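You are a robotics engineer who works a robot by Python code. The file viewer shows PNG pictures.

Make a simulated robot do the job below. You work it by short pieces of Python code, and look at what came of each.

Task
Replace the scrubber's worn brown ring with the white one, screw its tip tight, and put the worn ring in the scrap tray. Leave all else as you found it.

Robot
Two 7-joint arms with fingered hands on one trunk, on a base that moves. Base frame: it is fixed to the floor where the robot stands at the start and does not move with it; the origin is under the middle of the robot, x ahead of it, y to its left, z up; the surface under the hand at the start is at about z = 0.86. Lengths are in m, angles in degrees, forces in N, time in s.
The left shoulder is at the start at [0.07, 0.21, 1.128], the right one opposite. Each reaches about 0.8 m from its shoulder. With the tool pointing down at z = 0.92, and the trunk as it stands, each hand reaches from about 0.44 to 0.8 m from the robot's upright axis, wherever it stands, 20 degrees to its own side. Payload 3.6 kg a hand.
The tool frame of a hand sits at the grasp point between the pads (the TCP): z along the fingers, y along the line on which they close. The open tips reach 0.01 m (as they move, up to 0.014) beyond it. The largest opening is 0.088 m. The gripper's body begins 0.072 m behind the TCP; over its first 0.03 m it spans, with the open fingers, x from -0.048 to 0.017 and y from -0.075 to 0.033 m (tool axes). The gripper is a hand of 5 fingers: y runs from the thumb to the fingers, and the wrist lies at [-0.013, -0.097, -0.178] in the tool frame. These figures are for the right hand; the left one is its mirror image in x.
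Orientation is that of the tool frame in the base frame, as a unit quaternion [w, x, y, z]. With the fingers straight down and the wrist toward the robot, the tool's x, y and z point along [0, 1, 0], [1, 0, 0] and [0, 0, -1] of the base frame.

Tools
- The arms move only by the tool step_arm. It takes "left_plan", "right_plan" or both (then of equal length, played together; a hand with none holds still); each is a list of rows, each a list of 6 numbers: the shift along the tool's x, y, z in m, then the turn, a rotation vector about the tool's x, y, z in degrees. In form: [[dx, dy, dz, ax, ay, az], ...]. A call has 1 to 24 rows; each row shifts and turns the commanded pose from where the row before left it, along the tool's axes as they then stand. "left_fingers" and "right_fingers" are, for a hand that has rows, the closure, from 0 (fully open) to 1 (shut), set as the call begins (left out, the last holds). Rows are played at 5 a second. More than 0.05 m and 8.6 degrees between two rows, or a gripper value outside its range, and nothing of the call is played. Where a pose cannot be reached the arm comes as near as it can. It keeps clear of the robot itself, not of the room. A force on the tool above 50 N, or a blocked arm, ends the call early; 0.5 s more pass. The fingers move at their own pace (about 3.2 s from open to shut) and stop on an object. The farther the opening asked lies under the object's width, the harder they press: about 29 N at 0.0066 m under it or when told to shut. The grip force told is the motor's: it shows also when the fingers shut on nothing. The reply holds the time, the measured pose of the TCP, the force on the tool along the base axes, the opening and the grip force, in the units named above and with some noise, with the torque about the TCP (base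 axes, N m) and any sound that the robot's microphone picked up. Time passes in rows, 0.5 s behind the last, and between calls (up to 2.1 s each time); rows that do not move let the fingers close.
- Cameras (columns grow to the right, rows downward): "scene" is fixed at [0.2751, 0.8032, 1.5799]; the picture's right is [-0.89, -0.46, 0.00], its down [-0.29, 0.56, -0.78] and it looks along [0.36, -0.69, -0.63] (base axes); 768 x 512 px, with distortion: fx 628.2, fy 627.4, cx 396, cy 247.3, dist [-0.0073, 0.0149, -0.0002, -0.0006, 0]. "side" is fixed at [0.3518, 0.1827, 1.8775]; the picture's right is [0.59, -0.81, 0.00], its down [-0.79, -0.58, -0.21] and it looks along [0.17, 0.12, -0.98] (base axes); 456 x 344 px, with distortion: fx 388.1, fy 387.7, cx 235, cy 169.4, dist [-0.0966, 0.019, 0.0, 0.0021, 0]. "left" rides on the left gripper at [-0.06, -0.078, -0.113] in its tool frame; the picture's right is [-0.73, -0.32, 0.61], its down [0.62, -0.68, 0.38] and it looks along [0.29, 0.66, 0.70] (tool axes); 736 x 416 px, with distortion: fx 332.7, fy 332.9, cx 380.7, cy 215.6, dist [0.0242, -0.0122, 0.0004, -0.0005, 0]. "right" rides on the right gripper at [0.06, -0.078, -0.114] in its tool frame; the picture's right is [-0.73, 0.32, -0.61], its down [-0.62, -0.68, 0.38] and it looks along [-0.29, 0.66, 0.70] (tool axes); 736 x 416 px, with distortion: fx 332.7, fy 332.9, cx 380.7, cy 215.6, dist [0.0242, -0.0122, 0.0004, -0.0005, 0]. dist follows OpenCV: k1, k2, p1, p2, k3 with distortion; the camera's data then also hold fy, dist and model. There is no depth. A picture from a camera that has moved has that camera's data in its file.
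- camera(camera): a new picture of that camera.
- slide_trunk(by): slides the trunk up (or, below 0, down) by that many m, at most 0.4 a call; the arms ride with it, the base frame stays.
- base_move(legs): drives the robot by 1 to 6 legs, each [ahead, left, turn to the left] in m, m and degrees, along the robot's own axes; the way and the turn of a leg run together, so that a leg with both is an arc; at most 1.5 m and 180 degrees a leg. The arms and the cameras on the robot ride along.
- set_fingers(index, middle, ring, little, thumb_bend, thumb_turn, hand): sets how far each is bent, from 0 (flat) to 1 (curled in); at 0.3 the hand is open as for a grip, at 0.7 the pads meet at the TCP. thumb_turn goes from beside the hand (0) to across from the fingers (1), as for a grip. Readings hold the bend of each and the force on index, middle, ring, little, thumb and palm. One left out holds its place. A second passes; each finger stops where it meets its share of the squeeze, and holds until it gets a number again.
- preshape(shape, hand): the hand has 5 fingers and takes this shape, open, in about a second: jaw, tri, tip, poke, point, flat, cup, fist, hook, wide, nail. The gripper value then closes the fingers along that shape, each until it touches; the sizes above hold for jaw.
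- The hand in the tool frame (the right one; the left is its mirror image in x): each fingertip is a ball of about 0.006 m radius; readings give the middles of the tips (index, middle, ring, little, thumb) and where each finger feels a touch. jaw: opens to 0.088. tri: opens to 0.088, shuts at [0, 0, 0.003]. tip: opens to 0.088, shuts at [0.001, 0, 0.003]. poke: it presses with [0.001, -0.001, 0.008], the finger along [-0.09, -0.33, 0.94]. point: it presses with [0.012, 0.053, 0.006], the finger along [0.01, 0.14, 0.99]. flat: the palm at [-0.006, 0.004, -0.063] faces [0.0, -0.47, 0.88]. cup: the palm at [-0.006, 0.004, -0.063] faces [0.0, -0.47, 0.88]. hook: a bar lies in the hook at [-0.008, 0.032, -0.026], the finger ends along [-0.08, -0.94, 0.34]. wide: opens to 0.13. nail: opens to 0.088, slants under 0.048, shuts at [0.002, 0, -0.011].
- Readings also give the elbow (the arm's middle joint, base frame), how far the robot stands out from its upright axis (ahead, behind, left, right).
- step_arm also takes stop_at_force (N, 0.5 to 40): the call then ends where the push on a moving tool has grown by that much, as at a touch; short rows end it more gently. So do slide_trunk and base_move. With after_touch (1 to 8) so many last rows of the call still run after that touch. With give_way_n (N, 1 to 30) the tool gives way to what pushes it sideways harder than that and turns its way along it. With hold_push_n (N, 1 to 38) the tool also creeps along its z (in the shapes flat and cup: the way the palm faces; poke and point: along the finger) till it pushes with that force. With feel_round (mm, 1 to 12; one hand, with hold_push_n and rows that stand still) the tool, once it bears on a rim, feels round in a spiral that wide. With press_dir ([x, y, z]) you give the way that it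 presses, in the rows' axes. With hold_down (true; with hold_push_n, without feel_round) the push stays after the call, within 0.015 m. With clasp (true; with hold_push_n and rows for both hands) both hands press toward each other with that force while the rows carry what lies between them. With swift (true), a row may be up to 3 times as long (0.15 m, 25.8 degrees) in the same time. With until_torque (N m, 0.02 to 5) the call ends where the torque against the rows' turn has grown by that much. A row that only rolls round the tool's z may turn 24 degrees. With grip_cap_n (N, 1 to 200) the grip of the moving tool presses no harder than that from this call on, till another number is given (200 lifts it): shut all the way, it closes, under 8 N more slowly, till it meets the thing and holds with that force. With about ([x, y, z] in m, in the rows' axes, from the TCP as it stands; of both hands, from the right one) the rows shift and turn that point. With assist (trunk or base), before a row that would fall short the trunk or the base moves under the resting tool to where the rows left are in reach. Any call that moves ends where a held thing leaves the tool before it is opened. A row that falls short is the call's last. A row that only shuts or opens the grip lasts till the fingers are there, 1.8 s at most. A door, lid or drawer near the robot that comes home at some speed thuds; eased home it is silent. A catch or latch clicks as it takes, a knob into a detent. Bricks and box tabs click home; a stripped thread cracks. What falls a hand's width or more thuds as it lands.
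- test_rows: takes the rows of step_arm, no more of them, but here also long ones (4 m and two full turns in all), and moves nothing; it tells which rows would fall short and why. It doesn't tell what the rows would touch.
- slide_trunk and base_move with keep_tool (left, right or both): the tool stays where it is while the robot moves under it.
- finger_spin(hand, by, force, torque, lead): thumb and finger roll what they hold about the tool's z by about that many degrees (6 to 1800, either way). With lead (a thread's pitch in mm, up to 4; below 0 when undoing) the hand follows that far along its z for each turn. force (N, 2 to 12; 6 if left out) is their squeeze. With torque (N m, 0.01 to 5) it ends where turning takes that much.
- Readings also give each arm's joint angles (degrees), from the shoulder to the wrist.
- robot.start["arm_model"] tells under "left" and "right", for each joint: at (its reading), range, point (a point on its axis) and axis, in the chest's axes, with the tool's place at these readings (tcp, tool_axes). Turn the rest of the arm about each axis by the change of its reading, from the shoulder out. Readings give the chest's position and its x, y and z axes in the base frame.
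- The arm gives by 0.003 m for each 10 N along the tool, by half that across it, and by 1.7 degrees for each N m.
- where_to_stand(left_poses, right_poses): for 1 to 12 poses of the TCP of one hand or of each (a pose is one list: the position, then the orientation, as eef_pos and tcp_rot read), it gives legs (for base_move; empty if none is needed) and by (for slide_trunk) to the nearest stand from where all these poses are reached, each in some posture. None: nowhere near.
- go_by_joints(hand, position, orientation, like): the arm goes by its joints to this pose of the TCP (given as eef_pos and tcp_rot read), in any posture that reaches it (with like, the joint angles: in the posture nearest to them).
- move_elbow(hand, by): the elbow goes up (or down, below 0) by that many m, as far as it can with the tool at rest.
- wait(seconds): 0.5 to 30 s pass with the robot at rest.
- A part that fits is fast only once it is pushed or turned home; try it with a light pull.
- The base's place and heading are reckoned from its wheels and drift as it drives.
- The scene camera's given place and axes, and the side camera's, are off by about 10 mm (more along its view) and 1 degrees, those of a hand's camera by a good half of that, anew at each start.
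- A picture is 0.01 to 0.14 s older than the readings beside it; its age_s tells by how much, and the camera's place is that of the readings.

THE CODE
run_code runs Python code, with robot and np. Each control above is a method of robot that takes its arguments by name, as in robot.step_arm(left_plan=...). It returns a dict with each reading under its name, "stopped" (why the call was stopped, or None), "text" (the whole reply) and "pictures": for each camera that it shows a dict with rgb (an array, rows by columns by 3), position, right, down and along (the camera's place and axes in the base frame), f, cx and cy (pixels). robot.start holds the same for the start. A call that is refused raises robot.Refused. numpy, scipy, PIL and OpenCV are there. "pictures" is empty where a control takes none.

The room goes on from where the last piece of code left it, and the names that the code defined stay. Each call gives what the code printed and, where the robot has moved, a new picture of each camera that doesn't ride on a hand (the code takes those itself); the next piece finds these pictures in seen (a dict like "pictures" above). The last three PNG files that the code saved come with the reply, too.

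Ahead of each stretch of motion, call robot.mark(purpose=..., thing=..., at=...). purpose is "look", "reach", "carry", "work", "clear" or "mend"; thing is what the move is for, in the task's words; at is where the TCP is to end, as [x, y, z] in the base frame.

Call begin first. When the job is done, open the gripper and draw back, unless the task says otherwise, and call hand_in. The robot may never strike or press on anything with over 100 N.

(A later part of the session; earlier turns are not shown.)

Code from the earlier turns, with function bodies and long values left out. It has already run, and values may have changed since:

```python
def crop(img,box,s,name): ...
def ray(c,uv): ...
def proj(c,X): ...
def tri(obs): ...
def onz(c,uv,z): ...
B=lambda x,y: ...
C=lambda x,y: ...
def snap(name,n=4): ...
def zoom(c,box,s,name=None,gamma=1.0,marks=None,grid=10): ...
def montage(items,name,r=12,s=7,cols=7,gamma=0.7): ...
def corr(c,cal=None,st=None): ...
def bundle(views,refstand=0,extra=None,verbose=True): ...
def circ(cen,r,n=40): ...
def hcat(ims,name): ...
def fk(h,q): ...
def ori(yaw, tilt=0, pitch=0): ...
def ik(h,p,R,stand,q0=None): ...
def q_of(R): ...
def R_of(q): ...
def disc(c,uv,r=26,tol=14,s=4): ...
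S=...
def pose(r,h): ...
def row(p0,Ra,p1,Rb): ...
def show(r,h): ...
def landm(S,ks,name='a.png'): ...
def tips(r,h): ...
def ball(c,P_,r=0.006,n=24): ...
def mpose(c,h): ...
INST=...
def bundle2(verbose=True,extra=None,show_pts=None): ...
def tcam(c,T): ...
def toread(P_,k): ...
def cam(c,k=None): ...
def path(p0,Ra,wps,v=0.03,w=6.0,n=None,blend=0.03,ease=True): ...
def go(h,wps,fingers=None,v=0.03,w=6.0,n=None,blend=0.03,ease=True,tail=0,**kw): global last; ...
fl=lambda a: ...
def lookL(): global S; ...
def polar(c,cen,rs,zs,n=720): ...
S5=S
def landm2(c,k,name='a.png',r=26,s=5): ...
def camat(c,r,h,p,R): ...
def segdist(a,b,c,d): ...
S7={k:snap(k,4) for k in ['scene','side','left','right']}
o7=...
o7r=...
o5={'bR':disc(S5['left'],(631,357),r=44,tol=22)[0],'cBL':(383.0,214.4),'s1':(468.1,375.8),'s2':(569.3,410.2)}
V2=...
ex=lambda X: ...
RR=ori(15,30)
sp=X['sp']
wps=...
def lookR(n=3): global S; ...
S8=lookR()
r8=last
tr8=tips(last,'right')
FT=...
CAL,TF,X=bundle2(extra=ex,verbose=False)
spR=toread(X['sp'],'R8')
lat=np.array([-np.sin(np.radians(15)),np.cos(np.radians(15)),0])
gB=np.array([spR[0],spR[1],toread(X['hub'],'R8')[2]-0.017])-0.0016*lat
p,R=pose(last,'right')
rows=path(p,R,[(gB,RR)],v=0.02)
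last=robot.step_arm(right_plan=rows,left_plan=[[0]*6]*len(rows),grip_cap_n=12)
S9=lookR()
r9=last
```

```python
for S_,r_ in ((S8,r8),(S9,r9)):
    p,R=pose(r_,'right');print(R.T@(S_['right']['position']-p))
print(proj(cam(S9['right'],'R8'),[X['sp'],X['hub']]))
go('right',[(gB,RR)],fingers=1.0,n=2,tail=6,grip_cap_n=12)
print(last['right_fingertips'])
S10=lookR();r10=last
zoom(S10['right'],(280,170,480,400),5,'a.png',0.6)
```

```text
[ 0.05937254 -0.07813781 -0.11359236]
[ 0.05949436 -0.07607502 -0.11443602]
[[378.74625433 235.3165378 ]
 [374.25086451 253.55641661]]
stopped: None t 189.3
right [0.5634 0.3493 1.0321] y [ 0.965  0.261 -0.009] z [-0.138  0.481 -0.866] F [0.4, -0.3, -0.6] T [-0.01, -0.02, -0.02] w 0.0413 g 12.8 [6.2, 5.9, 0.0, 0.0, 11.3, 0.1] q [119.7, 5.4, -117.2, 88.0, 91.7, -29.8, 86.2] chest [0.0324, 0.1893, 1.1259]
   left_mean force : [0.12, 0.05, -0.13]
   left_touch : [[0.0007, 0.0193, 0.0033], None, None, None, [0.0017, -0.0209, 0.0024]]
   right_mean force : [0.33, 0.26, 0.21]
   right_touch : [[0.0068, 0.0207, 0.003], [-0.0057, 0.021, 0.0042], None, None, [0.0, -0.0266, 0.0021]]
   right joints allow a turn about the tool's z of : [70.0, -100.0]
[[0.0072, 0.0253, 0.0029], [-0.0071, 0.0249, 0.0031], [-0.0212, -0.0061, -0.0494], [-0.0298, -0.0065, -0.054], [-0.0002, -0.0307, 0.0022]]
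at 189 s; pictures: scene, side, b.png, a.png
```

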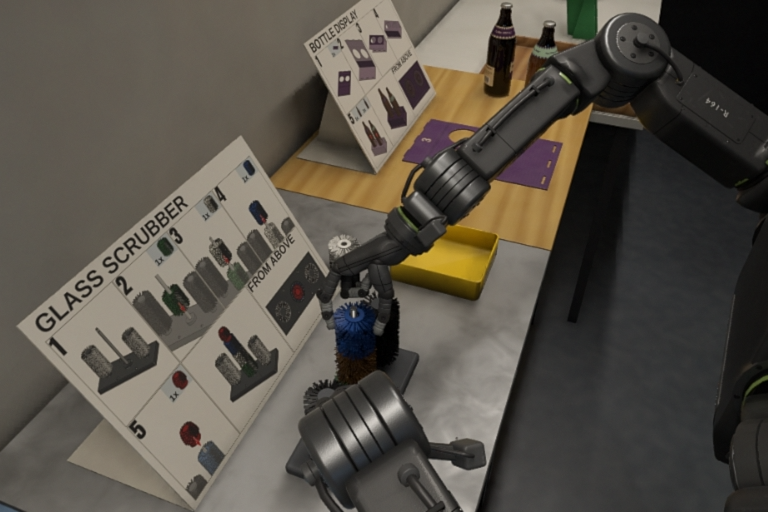

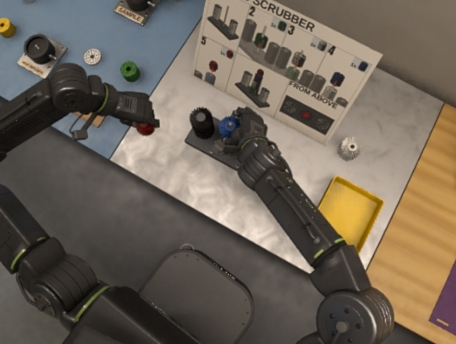

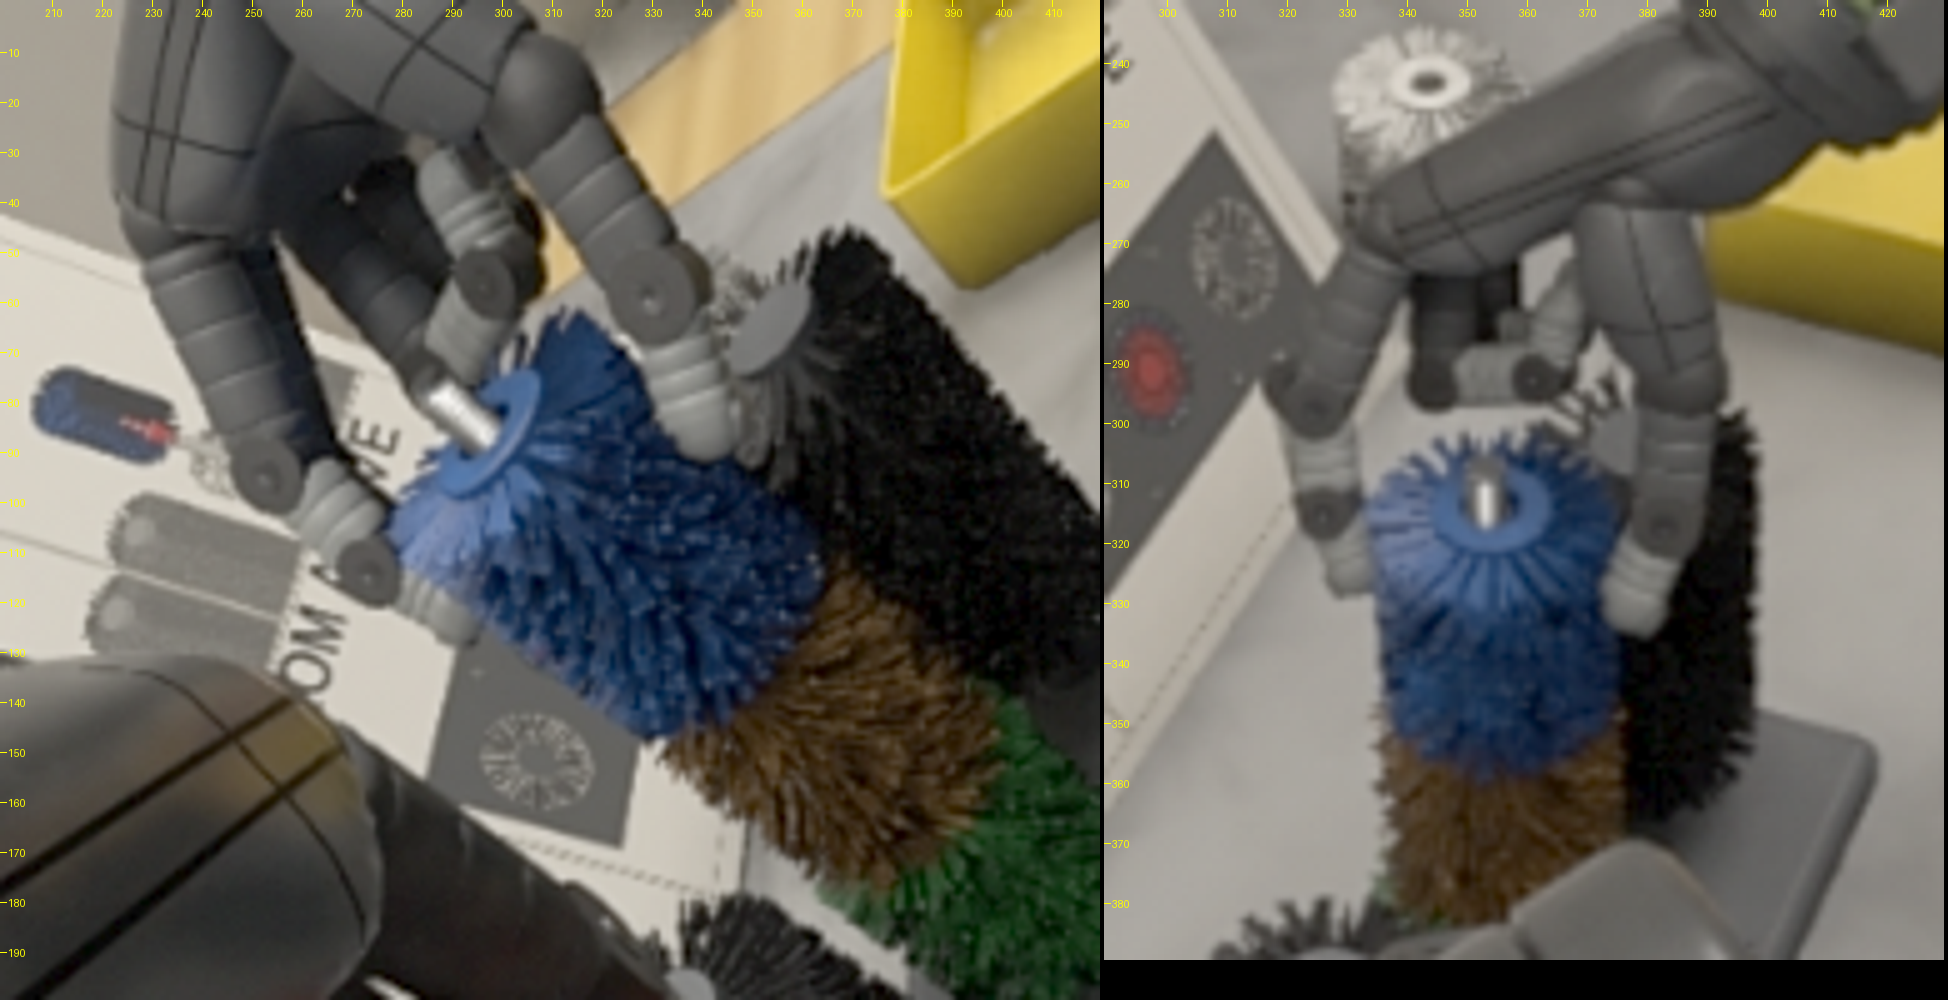

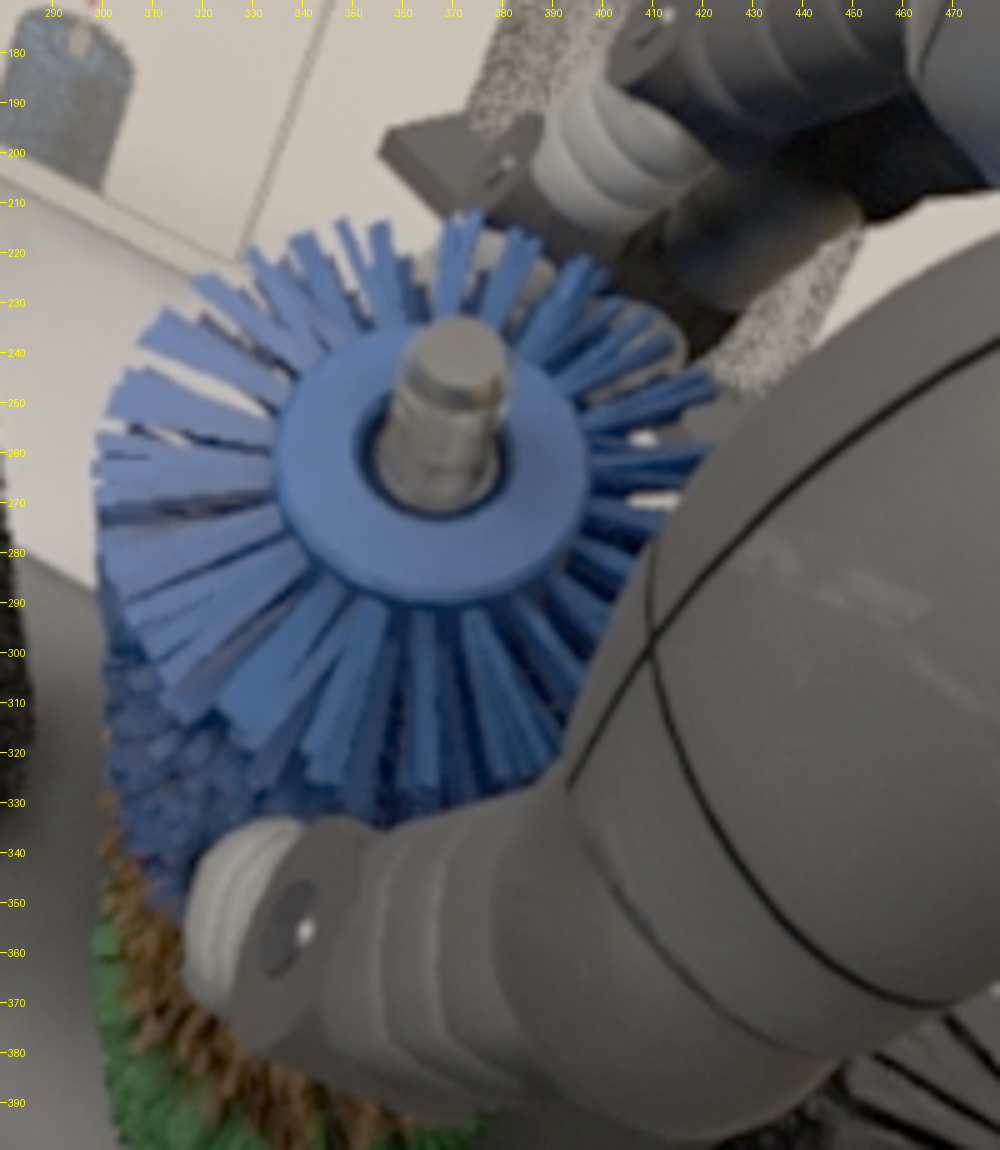

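```python
def cR(c):
    U,_,Vt=np.linalg.svd(np.stack([c['right'],c['down'],c['along']],1));return U@Vt
MNT={}
for h in('left','right'):
    p,R=pose(robot.start,h);c=robot.start['pictures'][h];MNT[h]=(R.T@(c['position']-p),R.T@cR(c))
def tcp_of(c,h):
    R=cR(c)@MNT[h][1].T;return c['position']-R@MNT[h][0],R
def settled(h,n=2):
    return tcp_of(snap(h,n),h)
def go(h,wps,fingers=None,v=0.03,w=6.0,n=None,blend=0.03,ease=True,tail=0,frm=None,**kw):
    global last
    p,R=settled(h) if frm is None else frm
    rows=path(p,R,wps,v,w,n,blend,ease)+[[0]*6]*tail
    a={h+'_plan':rows}
    if fingers is not None: a[h+'_fingers']=fingers
    last=robot.step_arm(**a,**kw);show(last,h);return last
pB,RB=settled('right');print(pB,RB.round(3))
park=np.array([0.55,0.165,0.897])
robot.mark(purpose='carry',thing='blue ring',at=fl(park))
go('right',[(pB+[0,0,0.10],RB),([0.55,0.19,1.10],RB),(park+[0,0,0.09],RB),(park+[0,0,0.008],RB)],v=0.025,blend=0.022,n=24,frm=(pB,RB))
S11=lookR();r11=last;print(tcp_of(S11['right'],'right')[0])
hcat([zoom(S11['right'],(280,170,480,400),4,None,0.6),zoom(S11['scene'],(370,220,500,340),7,None,0.6)],'a.png')
```

```text
[0.56352903 0.34840872 1.03254038] [[-0.22   0.966 -0.138]
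 [ 0.838  0.259  0.481]
 [ 0.5   -0.009 -0.866]]
stopped: None t 194.6
right [0.5499 0.1655 0.9036] y [ 0.965  0.261 -0.009] z [-0.138  0.481 -0.866] F [0.8, 0.4, 0.3] T [-0.01, 0.03, 0.01] w 0.0406 g 11.8 [5.9, 5.6, 0.0, 0.0, 11.5, 0.0] q [105.3, 36.7, -122.9, 108.9, 59.5, -23.6, 90.3] chest [0.0331, 0.1883, 1.1251]
   left_touch : [[-0.0006, 0.0186, 0.0032], None, None, None, [0.0005, -0.0204, 0.0025]]
   right_touch : [[0.0066, 0.0218, 0.003], [-0.0061, 0.0213, 0.0039], None, None, [0.0004, -0.0275, 0.0032]]
   right joints allow a turn about the tool's z of : [130.0, -110.0]
[0.55017227 0.16582444 0.90301226]
at 195 s; pictures: scene, side, b.png, a.png
```

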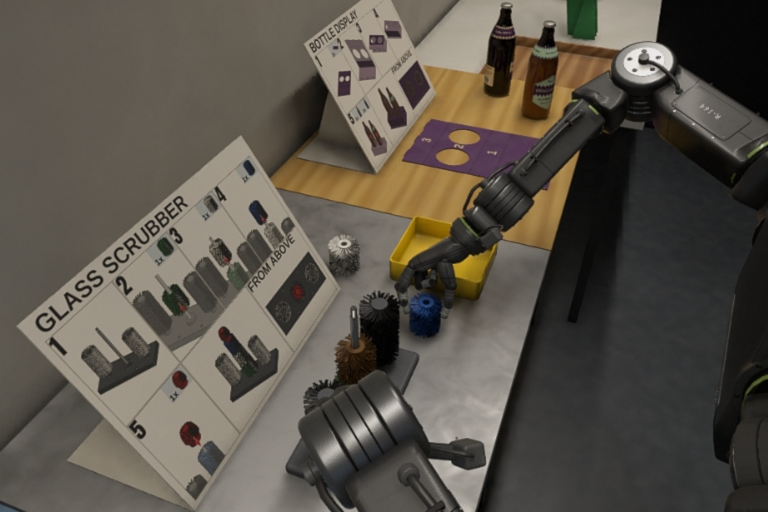

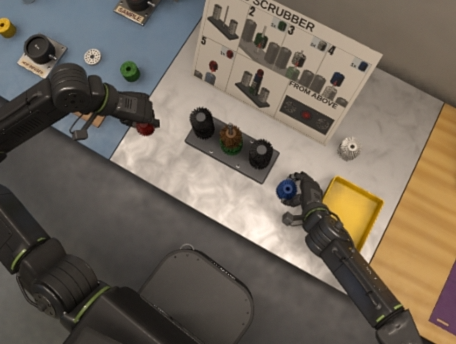

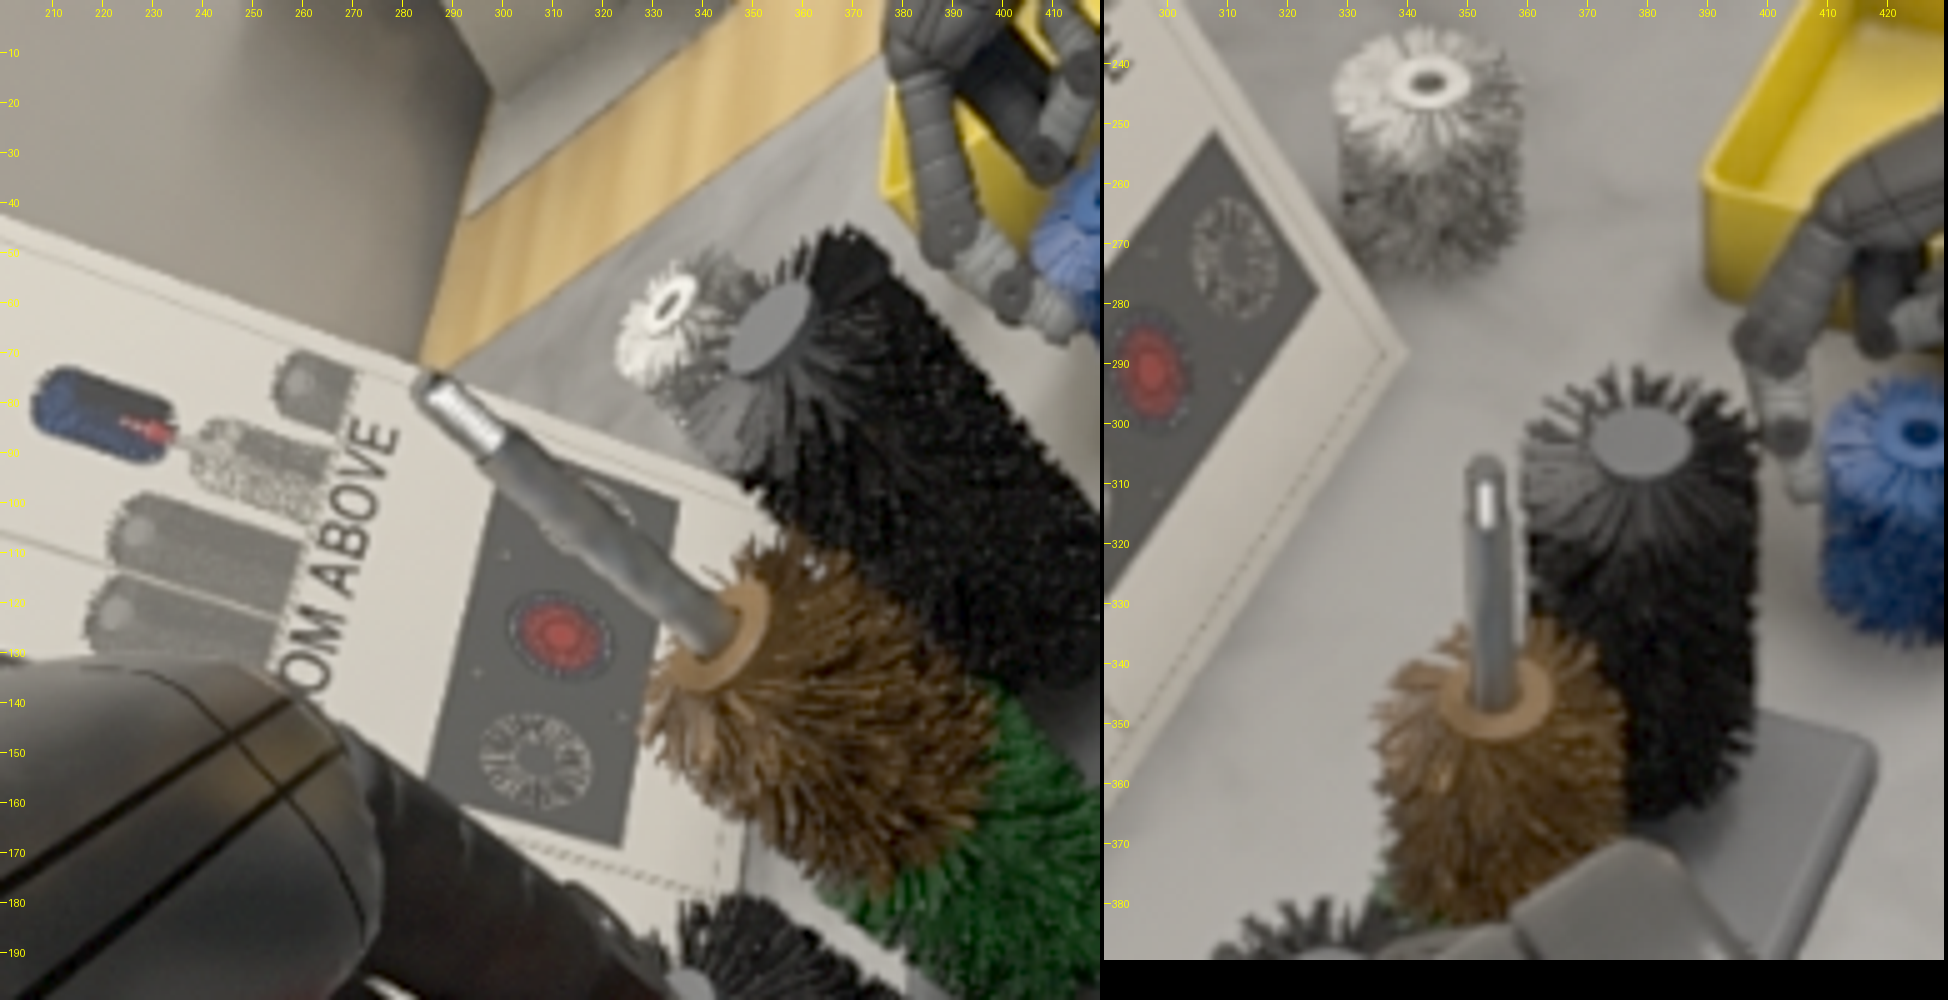

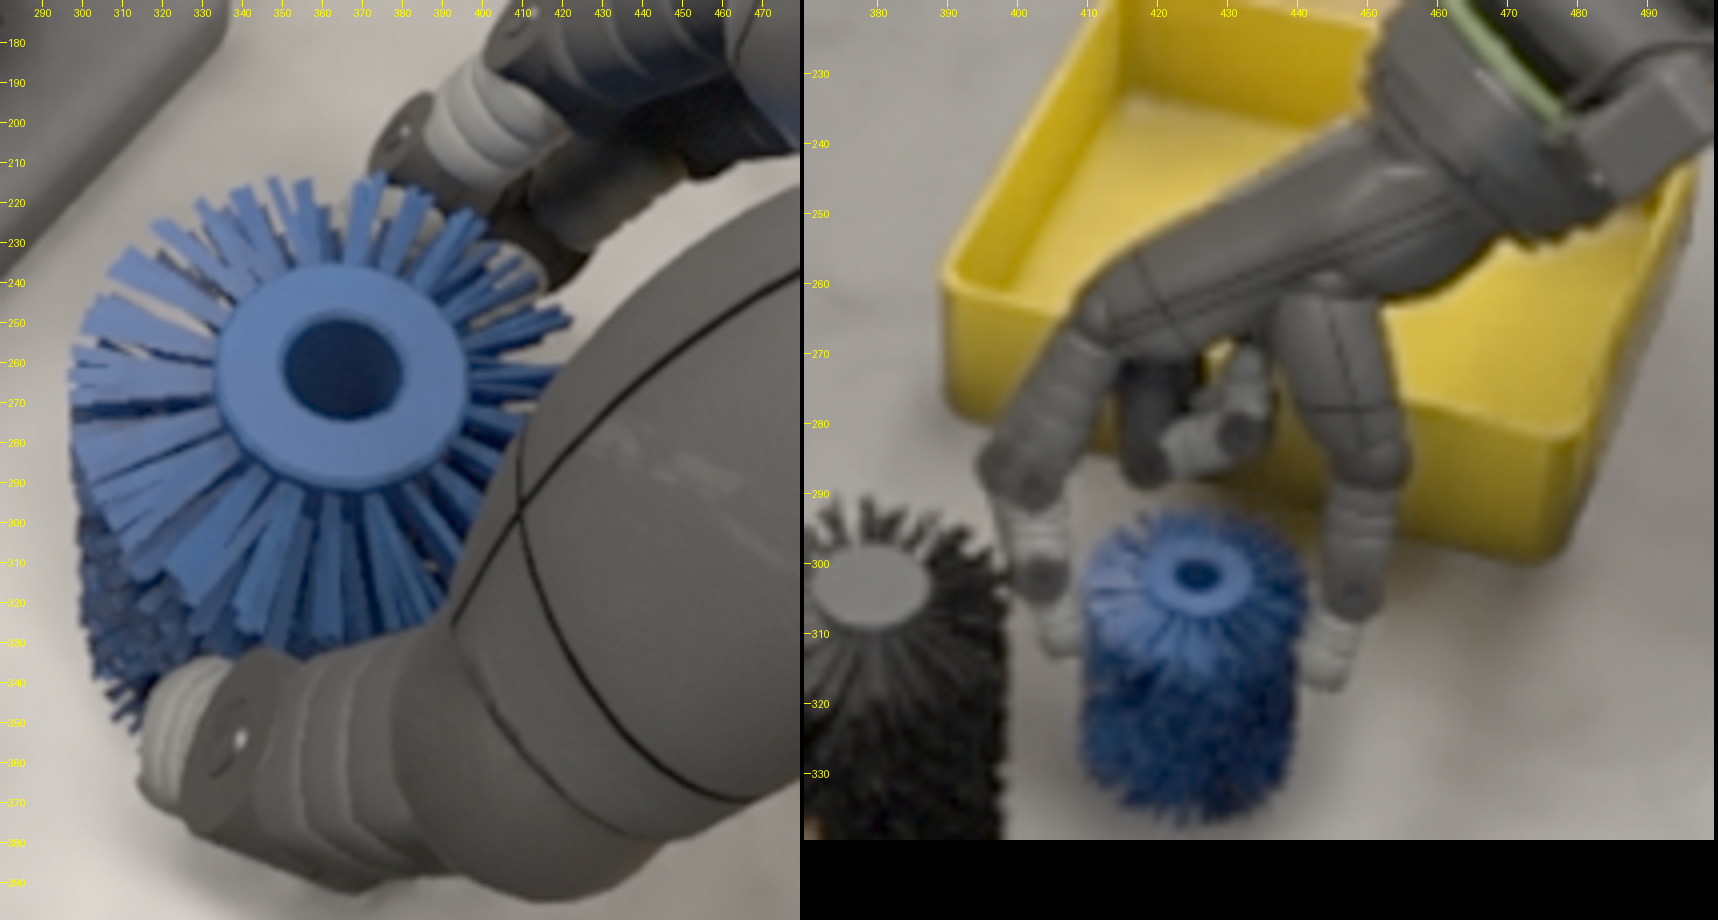

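```python
p,R=settled('right')
go('right',[(p-[0,0,0.010],R)],n=6,ease=False,stop_at_force=2.0,frm=(p,R))
pPark=settled('right');print(pPark[0])
S12=snap('right',3)
if last['stopped']:
    robot.mark(purpose='clear',thing='blue ring',at=fl(pPark[0]+[0,0,0.08]))
    last=robot.step_arm(right_plan=[[0]*6],right_fingers=0.18);show(last,'right')
S13=lookR();r13=last
hcat([zoom(S12,(300,200,440,340),4,None,0.6),zoom(S13['right'],(300,200,440,340),4,None,0.6),zoom(S13['scene'],(385,270,465,345),8,None,0.6)],'a.png')
```

```text
stopped: None t 196.1
right [0.5493 0.1662 0.8957] y [ 0.965  0.261 -0.009] z [-0.138  0.481 -0.866] F [0.0, 0.2, -0.5] T [-0.02, 0.06, 0.02] w 0.0406 g 11.9 [5.9, 5.7, 0.1, 0.1, 11.6, 0.0] q [103.8, 36.9, -122.3, 108.7, 57.6, -23.8, 91.0] chest [0.0329, 0.1884, 1.1251]
   left_touch : [[0.0006, 0.0188, 0.0029], None, None, None, [0.001, -0.0211, 0.003]]
   right_touch : [[0.0067, 0.0213, 0.0033], [-0.0066, 0.0217, 0.0039], None, None, [0.0013, -0.0275, 0.0032]]
   right joints allow a turn about the tool's z of : [130.0, -110.0]
[0.54987941 0.16679377 0.89544586]
at 196 s; pictures: scene, side, b.png, a.png
```

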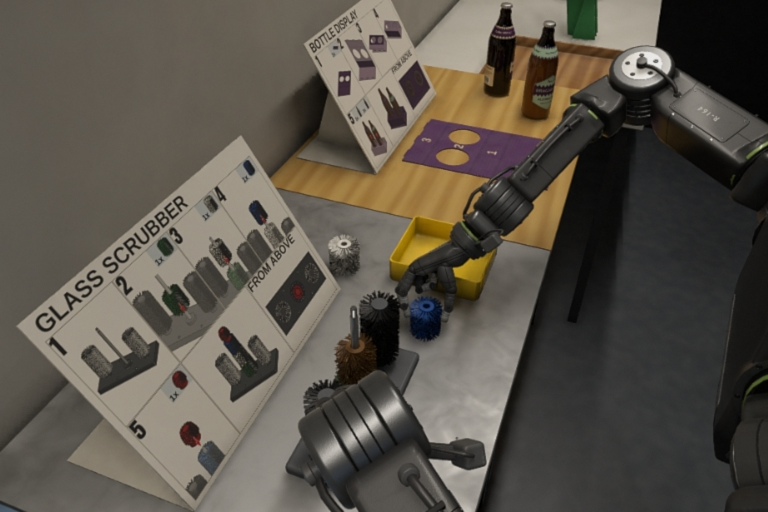

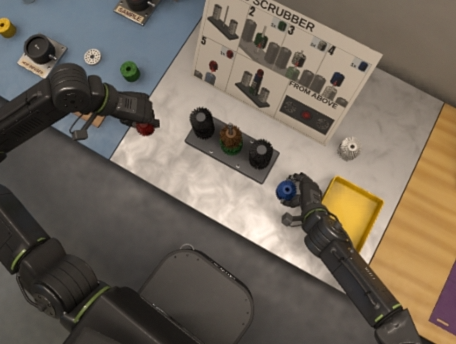

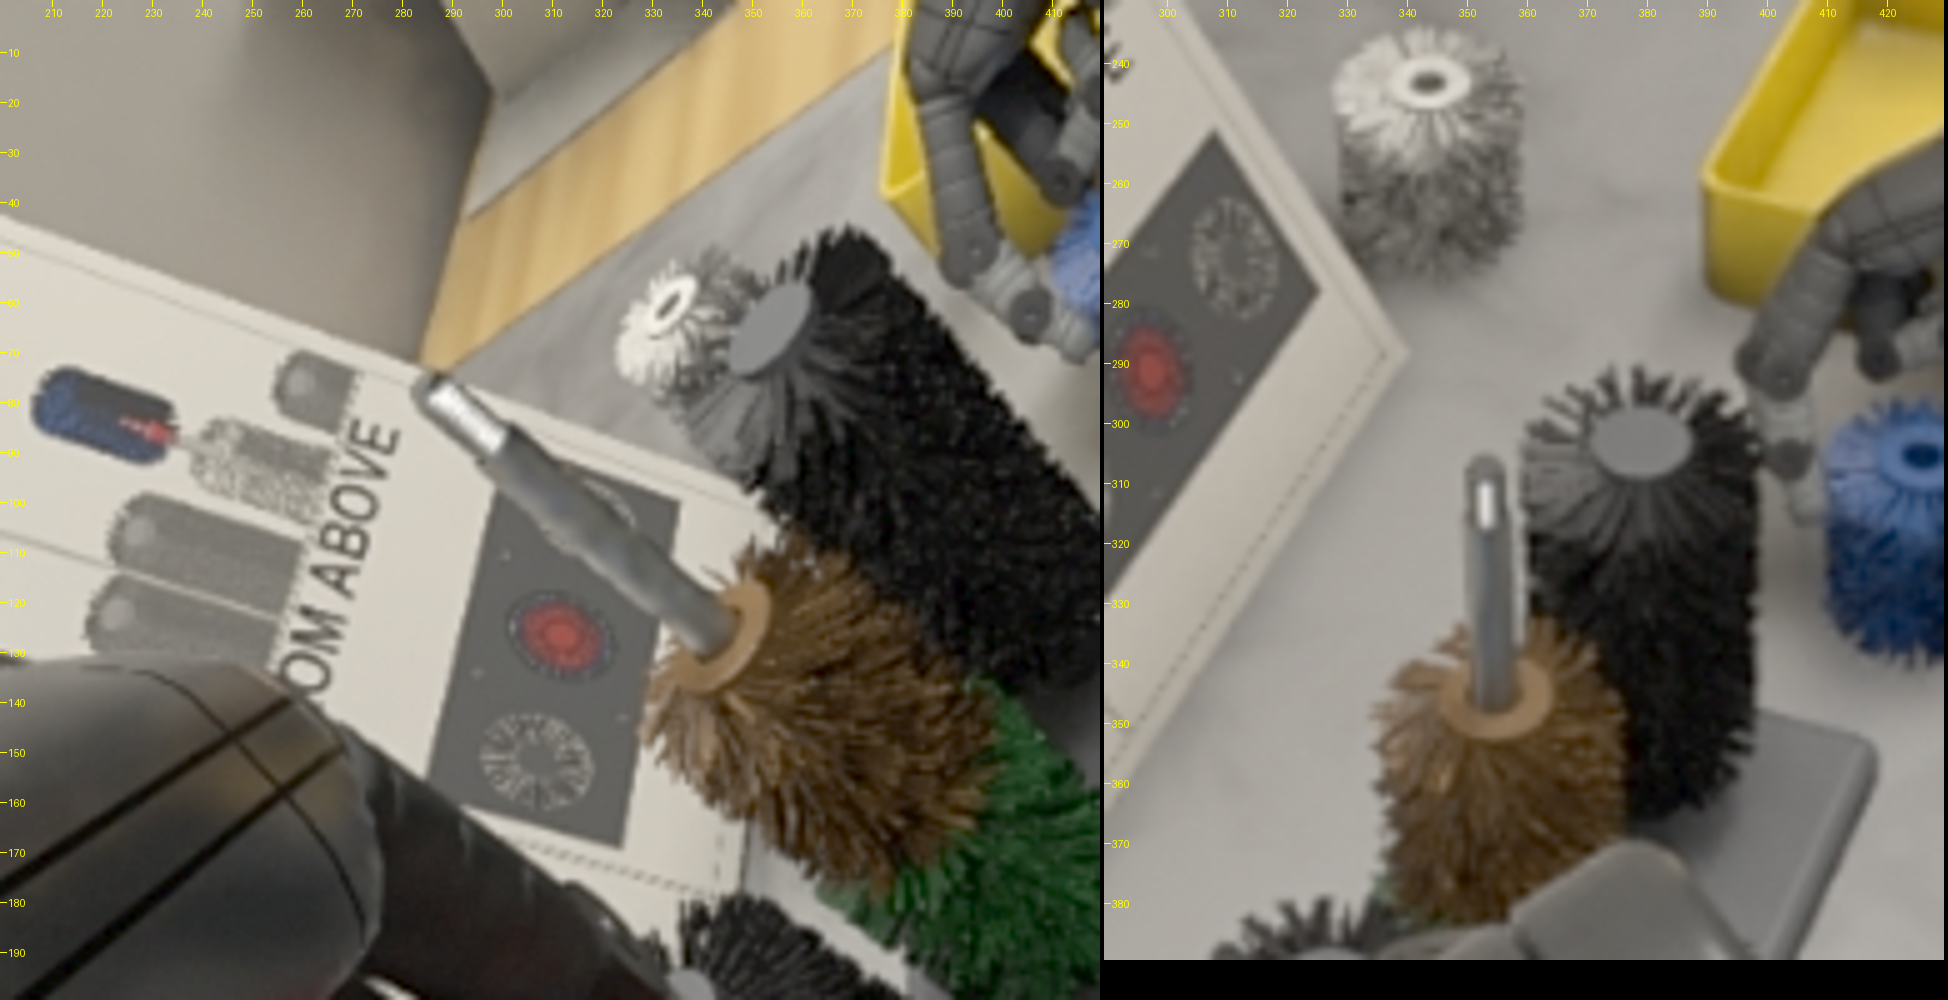

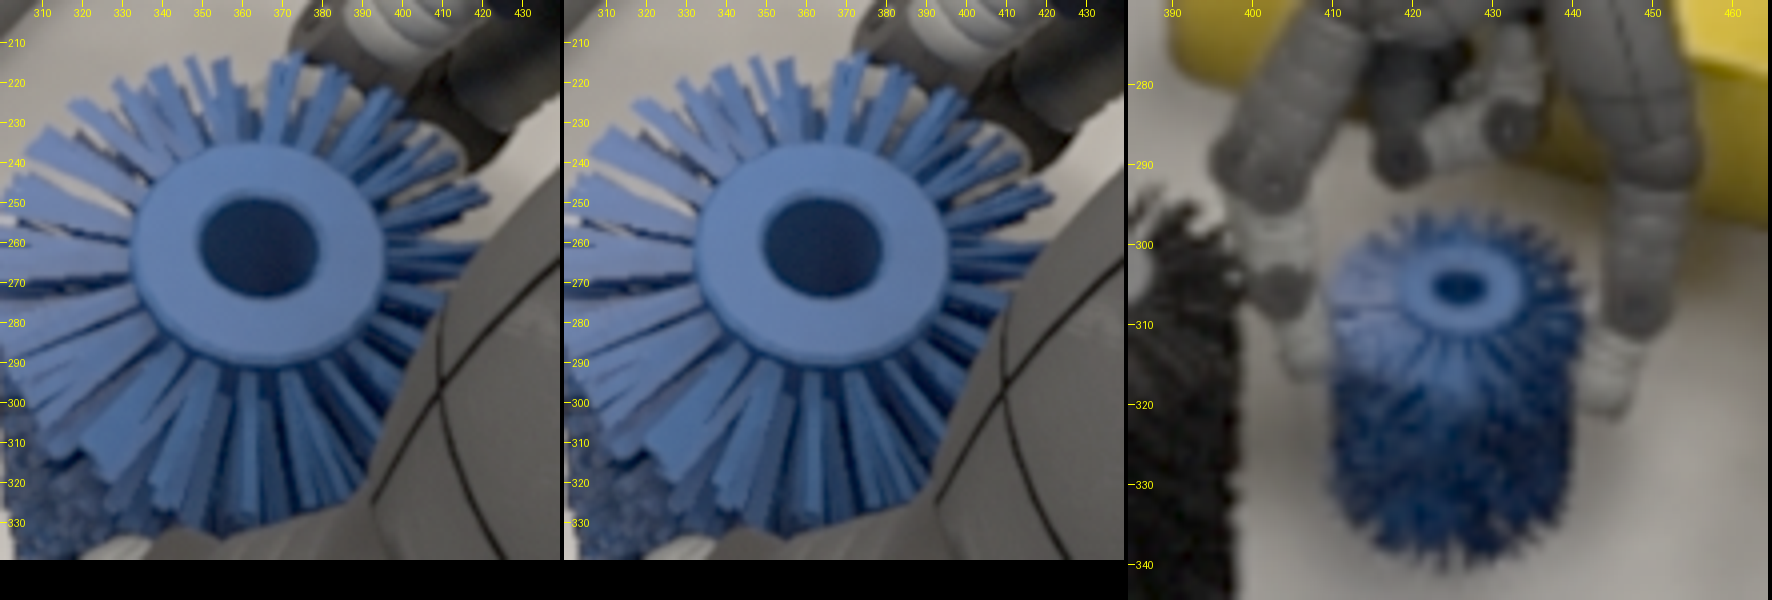

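```python
print(tri([(cam(S13['scene']),(425.9,305.2)),(cam(S13['right'],'R8'),(364,260.5))]),X['white'])
print(tri([(cam(S11['scene']),(425.7,301.6)),(cam(S11['right'],'R8'),(365,260.8))]))
print(tri([(cam(S13['scene']),(354.9,345.0)),(cam(S13['left'],'L7'),(342.3,126.3))]),X['hub'])
```

```text
(array([0.5453, 0.1681, 0.9159]), [0.0006, 0.0006]) [0.73512864 0.09700959 0.91521044]
(array([0.5464, 0.1671, 0.9222]), [0.0006, 0.0006])
(array([0.5602, 0.3518, 0.9977]), [0.0003, 0.0003]) [0.56071535 0.35068663 1.05048037]
at 196 s; pictures: none, as the robot has not moved
```

```python
p,R=settled('right')
robot.mark(purpose='clear',thing='blue ring',at=fl(p))
go('right',[(p-[0,0,0.001],R)],n=1,tail=4,fingers=0.18,frm=(p,R))
S14={k:snap(k,3) for k in ['scene','right']};pPark=tcp_of(S14['right'],'right');print(pPark[0])
gBr=np.array([gB[0]-0.0005,gB[1],0.984])
if last['right_gripper_width']>0.062:
    robot.mark(purpose='reach',thing='worn brown ring',at=fl(gBr))
    p,R=pPark
    go('right',[(p+[0,0,0.14],RR),(gBr+[0,0,0.055],RR),(gBr+[0,0,0.02],RR)],v=0.03,blend=0.05,frm=pPark)
S15=lookR();r15=last;print(tcp_of(S15['right'],'right')[0],gBr)
hcat([zoom(S14['right'],(300,200,440,340),4,None,0.6),zoom(S14['scene'],(385,270,465,345),8,None,0.6),zoom(S15['scene'],(385,270,465,345),8,None,0.6)],'c.png')
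```

```text
stopped: None t 197.6
right [0.5501 0.1646 0.8936] y [ 0.965  0.261 -0.009] z [-0.138  0.481 -0.866] F [-0.5, -0.4, 0.9] T [0.02, -0.02, 0.0] w 0.0739 g 0.1 [0.1, 0.1, 0.1, 0.1, 0.0, 0.0] q [103.5, 36.9, -122.4, 108.5, 57.5, -23.6, 90.9] chest [0.0329, 0.1884, 1.1251]
   left_mean force : [-0.35, -0.02, -0.4]
   left_touch : [[-0.0008, 0.0188, 0.0025], None, None, None, [0.0012, -0.0213, 0.0025]]
   right_mean force : [0.03, 0.12, 0.48]
   right joints allow a turn about the tool's z of : [130.0, -110.0]
[0.55014344 0.16482177 0.89311223]
stopped: None t 201.6
right [0.5619 0.3505 1.0067] y [0.966 0.26  0.007] z [-0.123  0.482 -0.868] F [-0.3, 0.1, 0.3] T [0.0, 0.02, 0.01] w 0.0739 g 0.1 [0.1, 0.1, 0.0, 0.0, 0.1, 0.0] q [116.4, 5.2, -117.4, 89.4, 81.9, -29.4, 93.3] chest [0.0316, 0.1888, 1.1246]
   left_touch : [[0.0005, 0.0187, 0.0031], None, None, None, [0.0015, -0.0207, 0.0041]]
   right joints allow a turn about the tool's z of : [80.0, -20.0]
[0.56078597 0.35168488 1.00450532] [0.56101157 0.34976543 0.984     ]
at 202 s; pictures: scene, side, a.png, b.png, c.png
```

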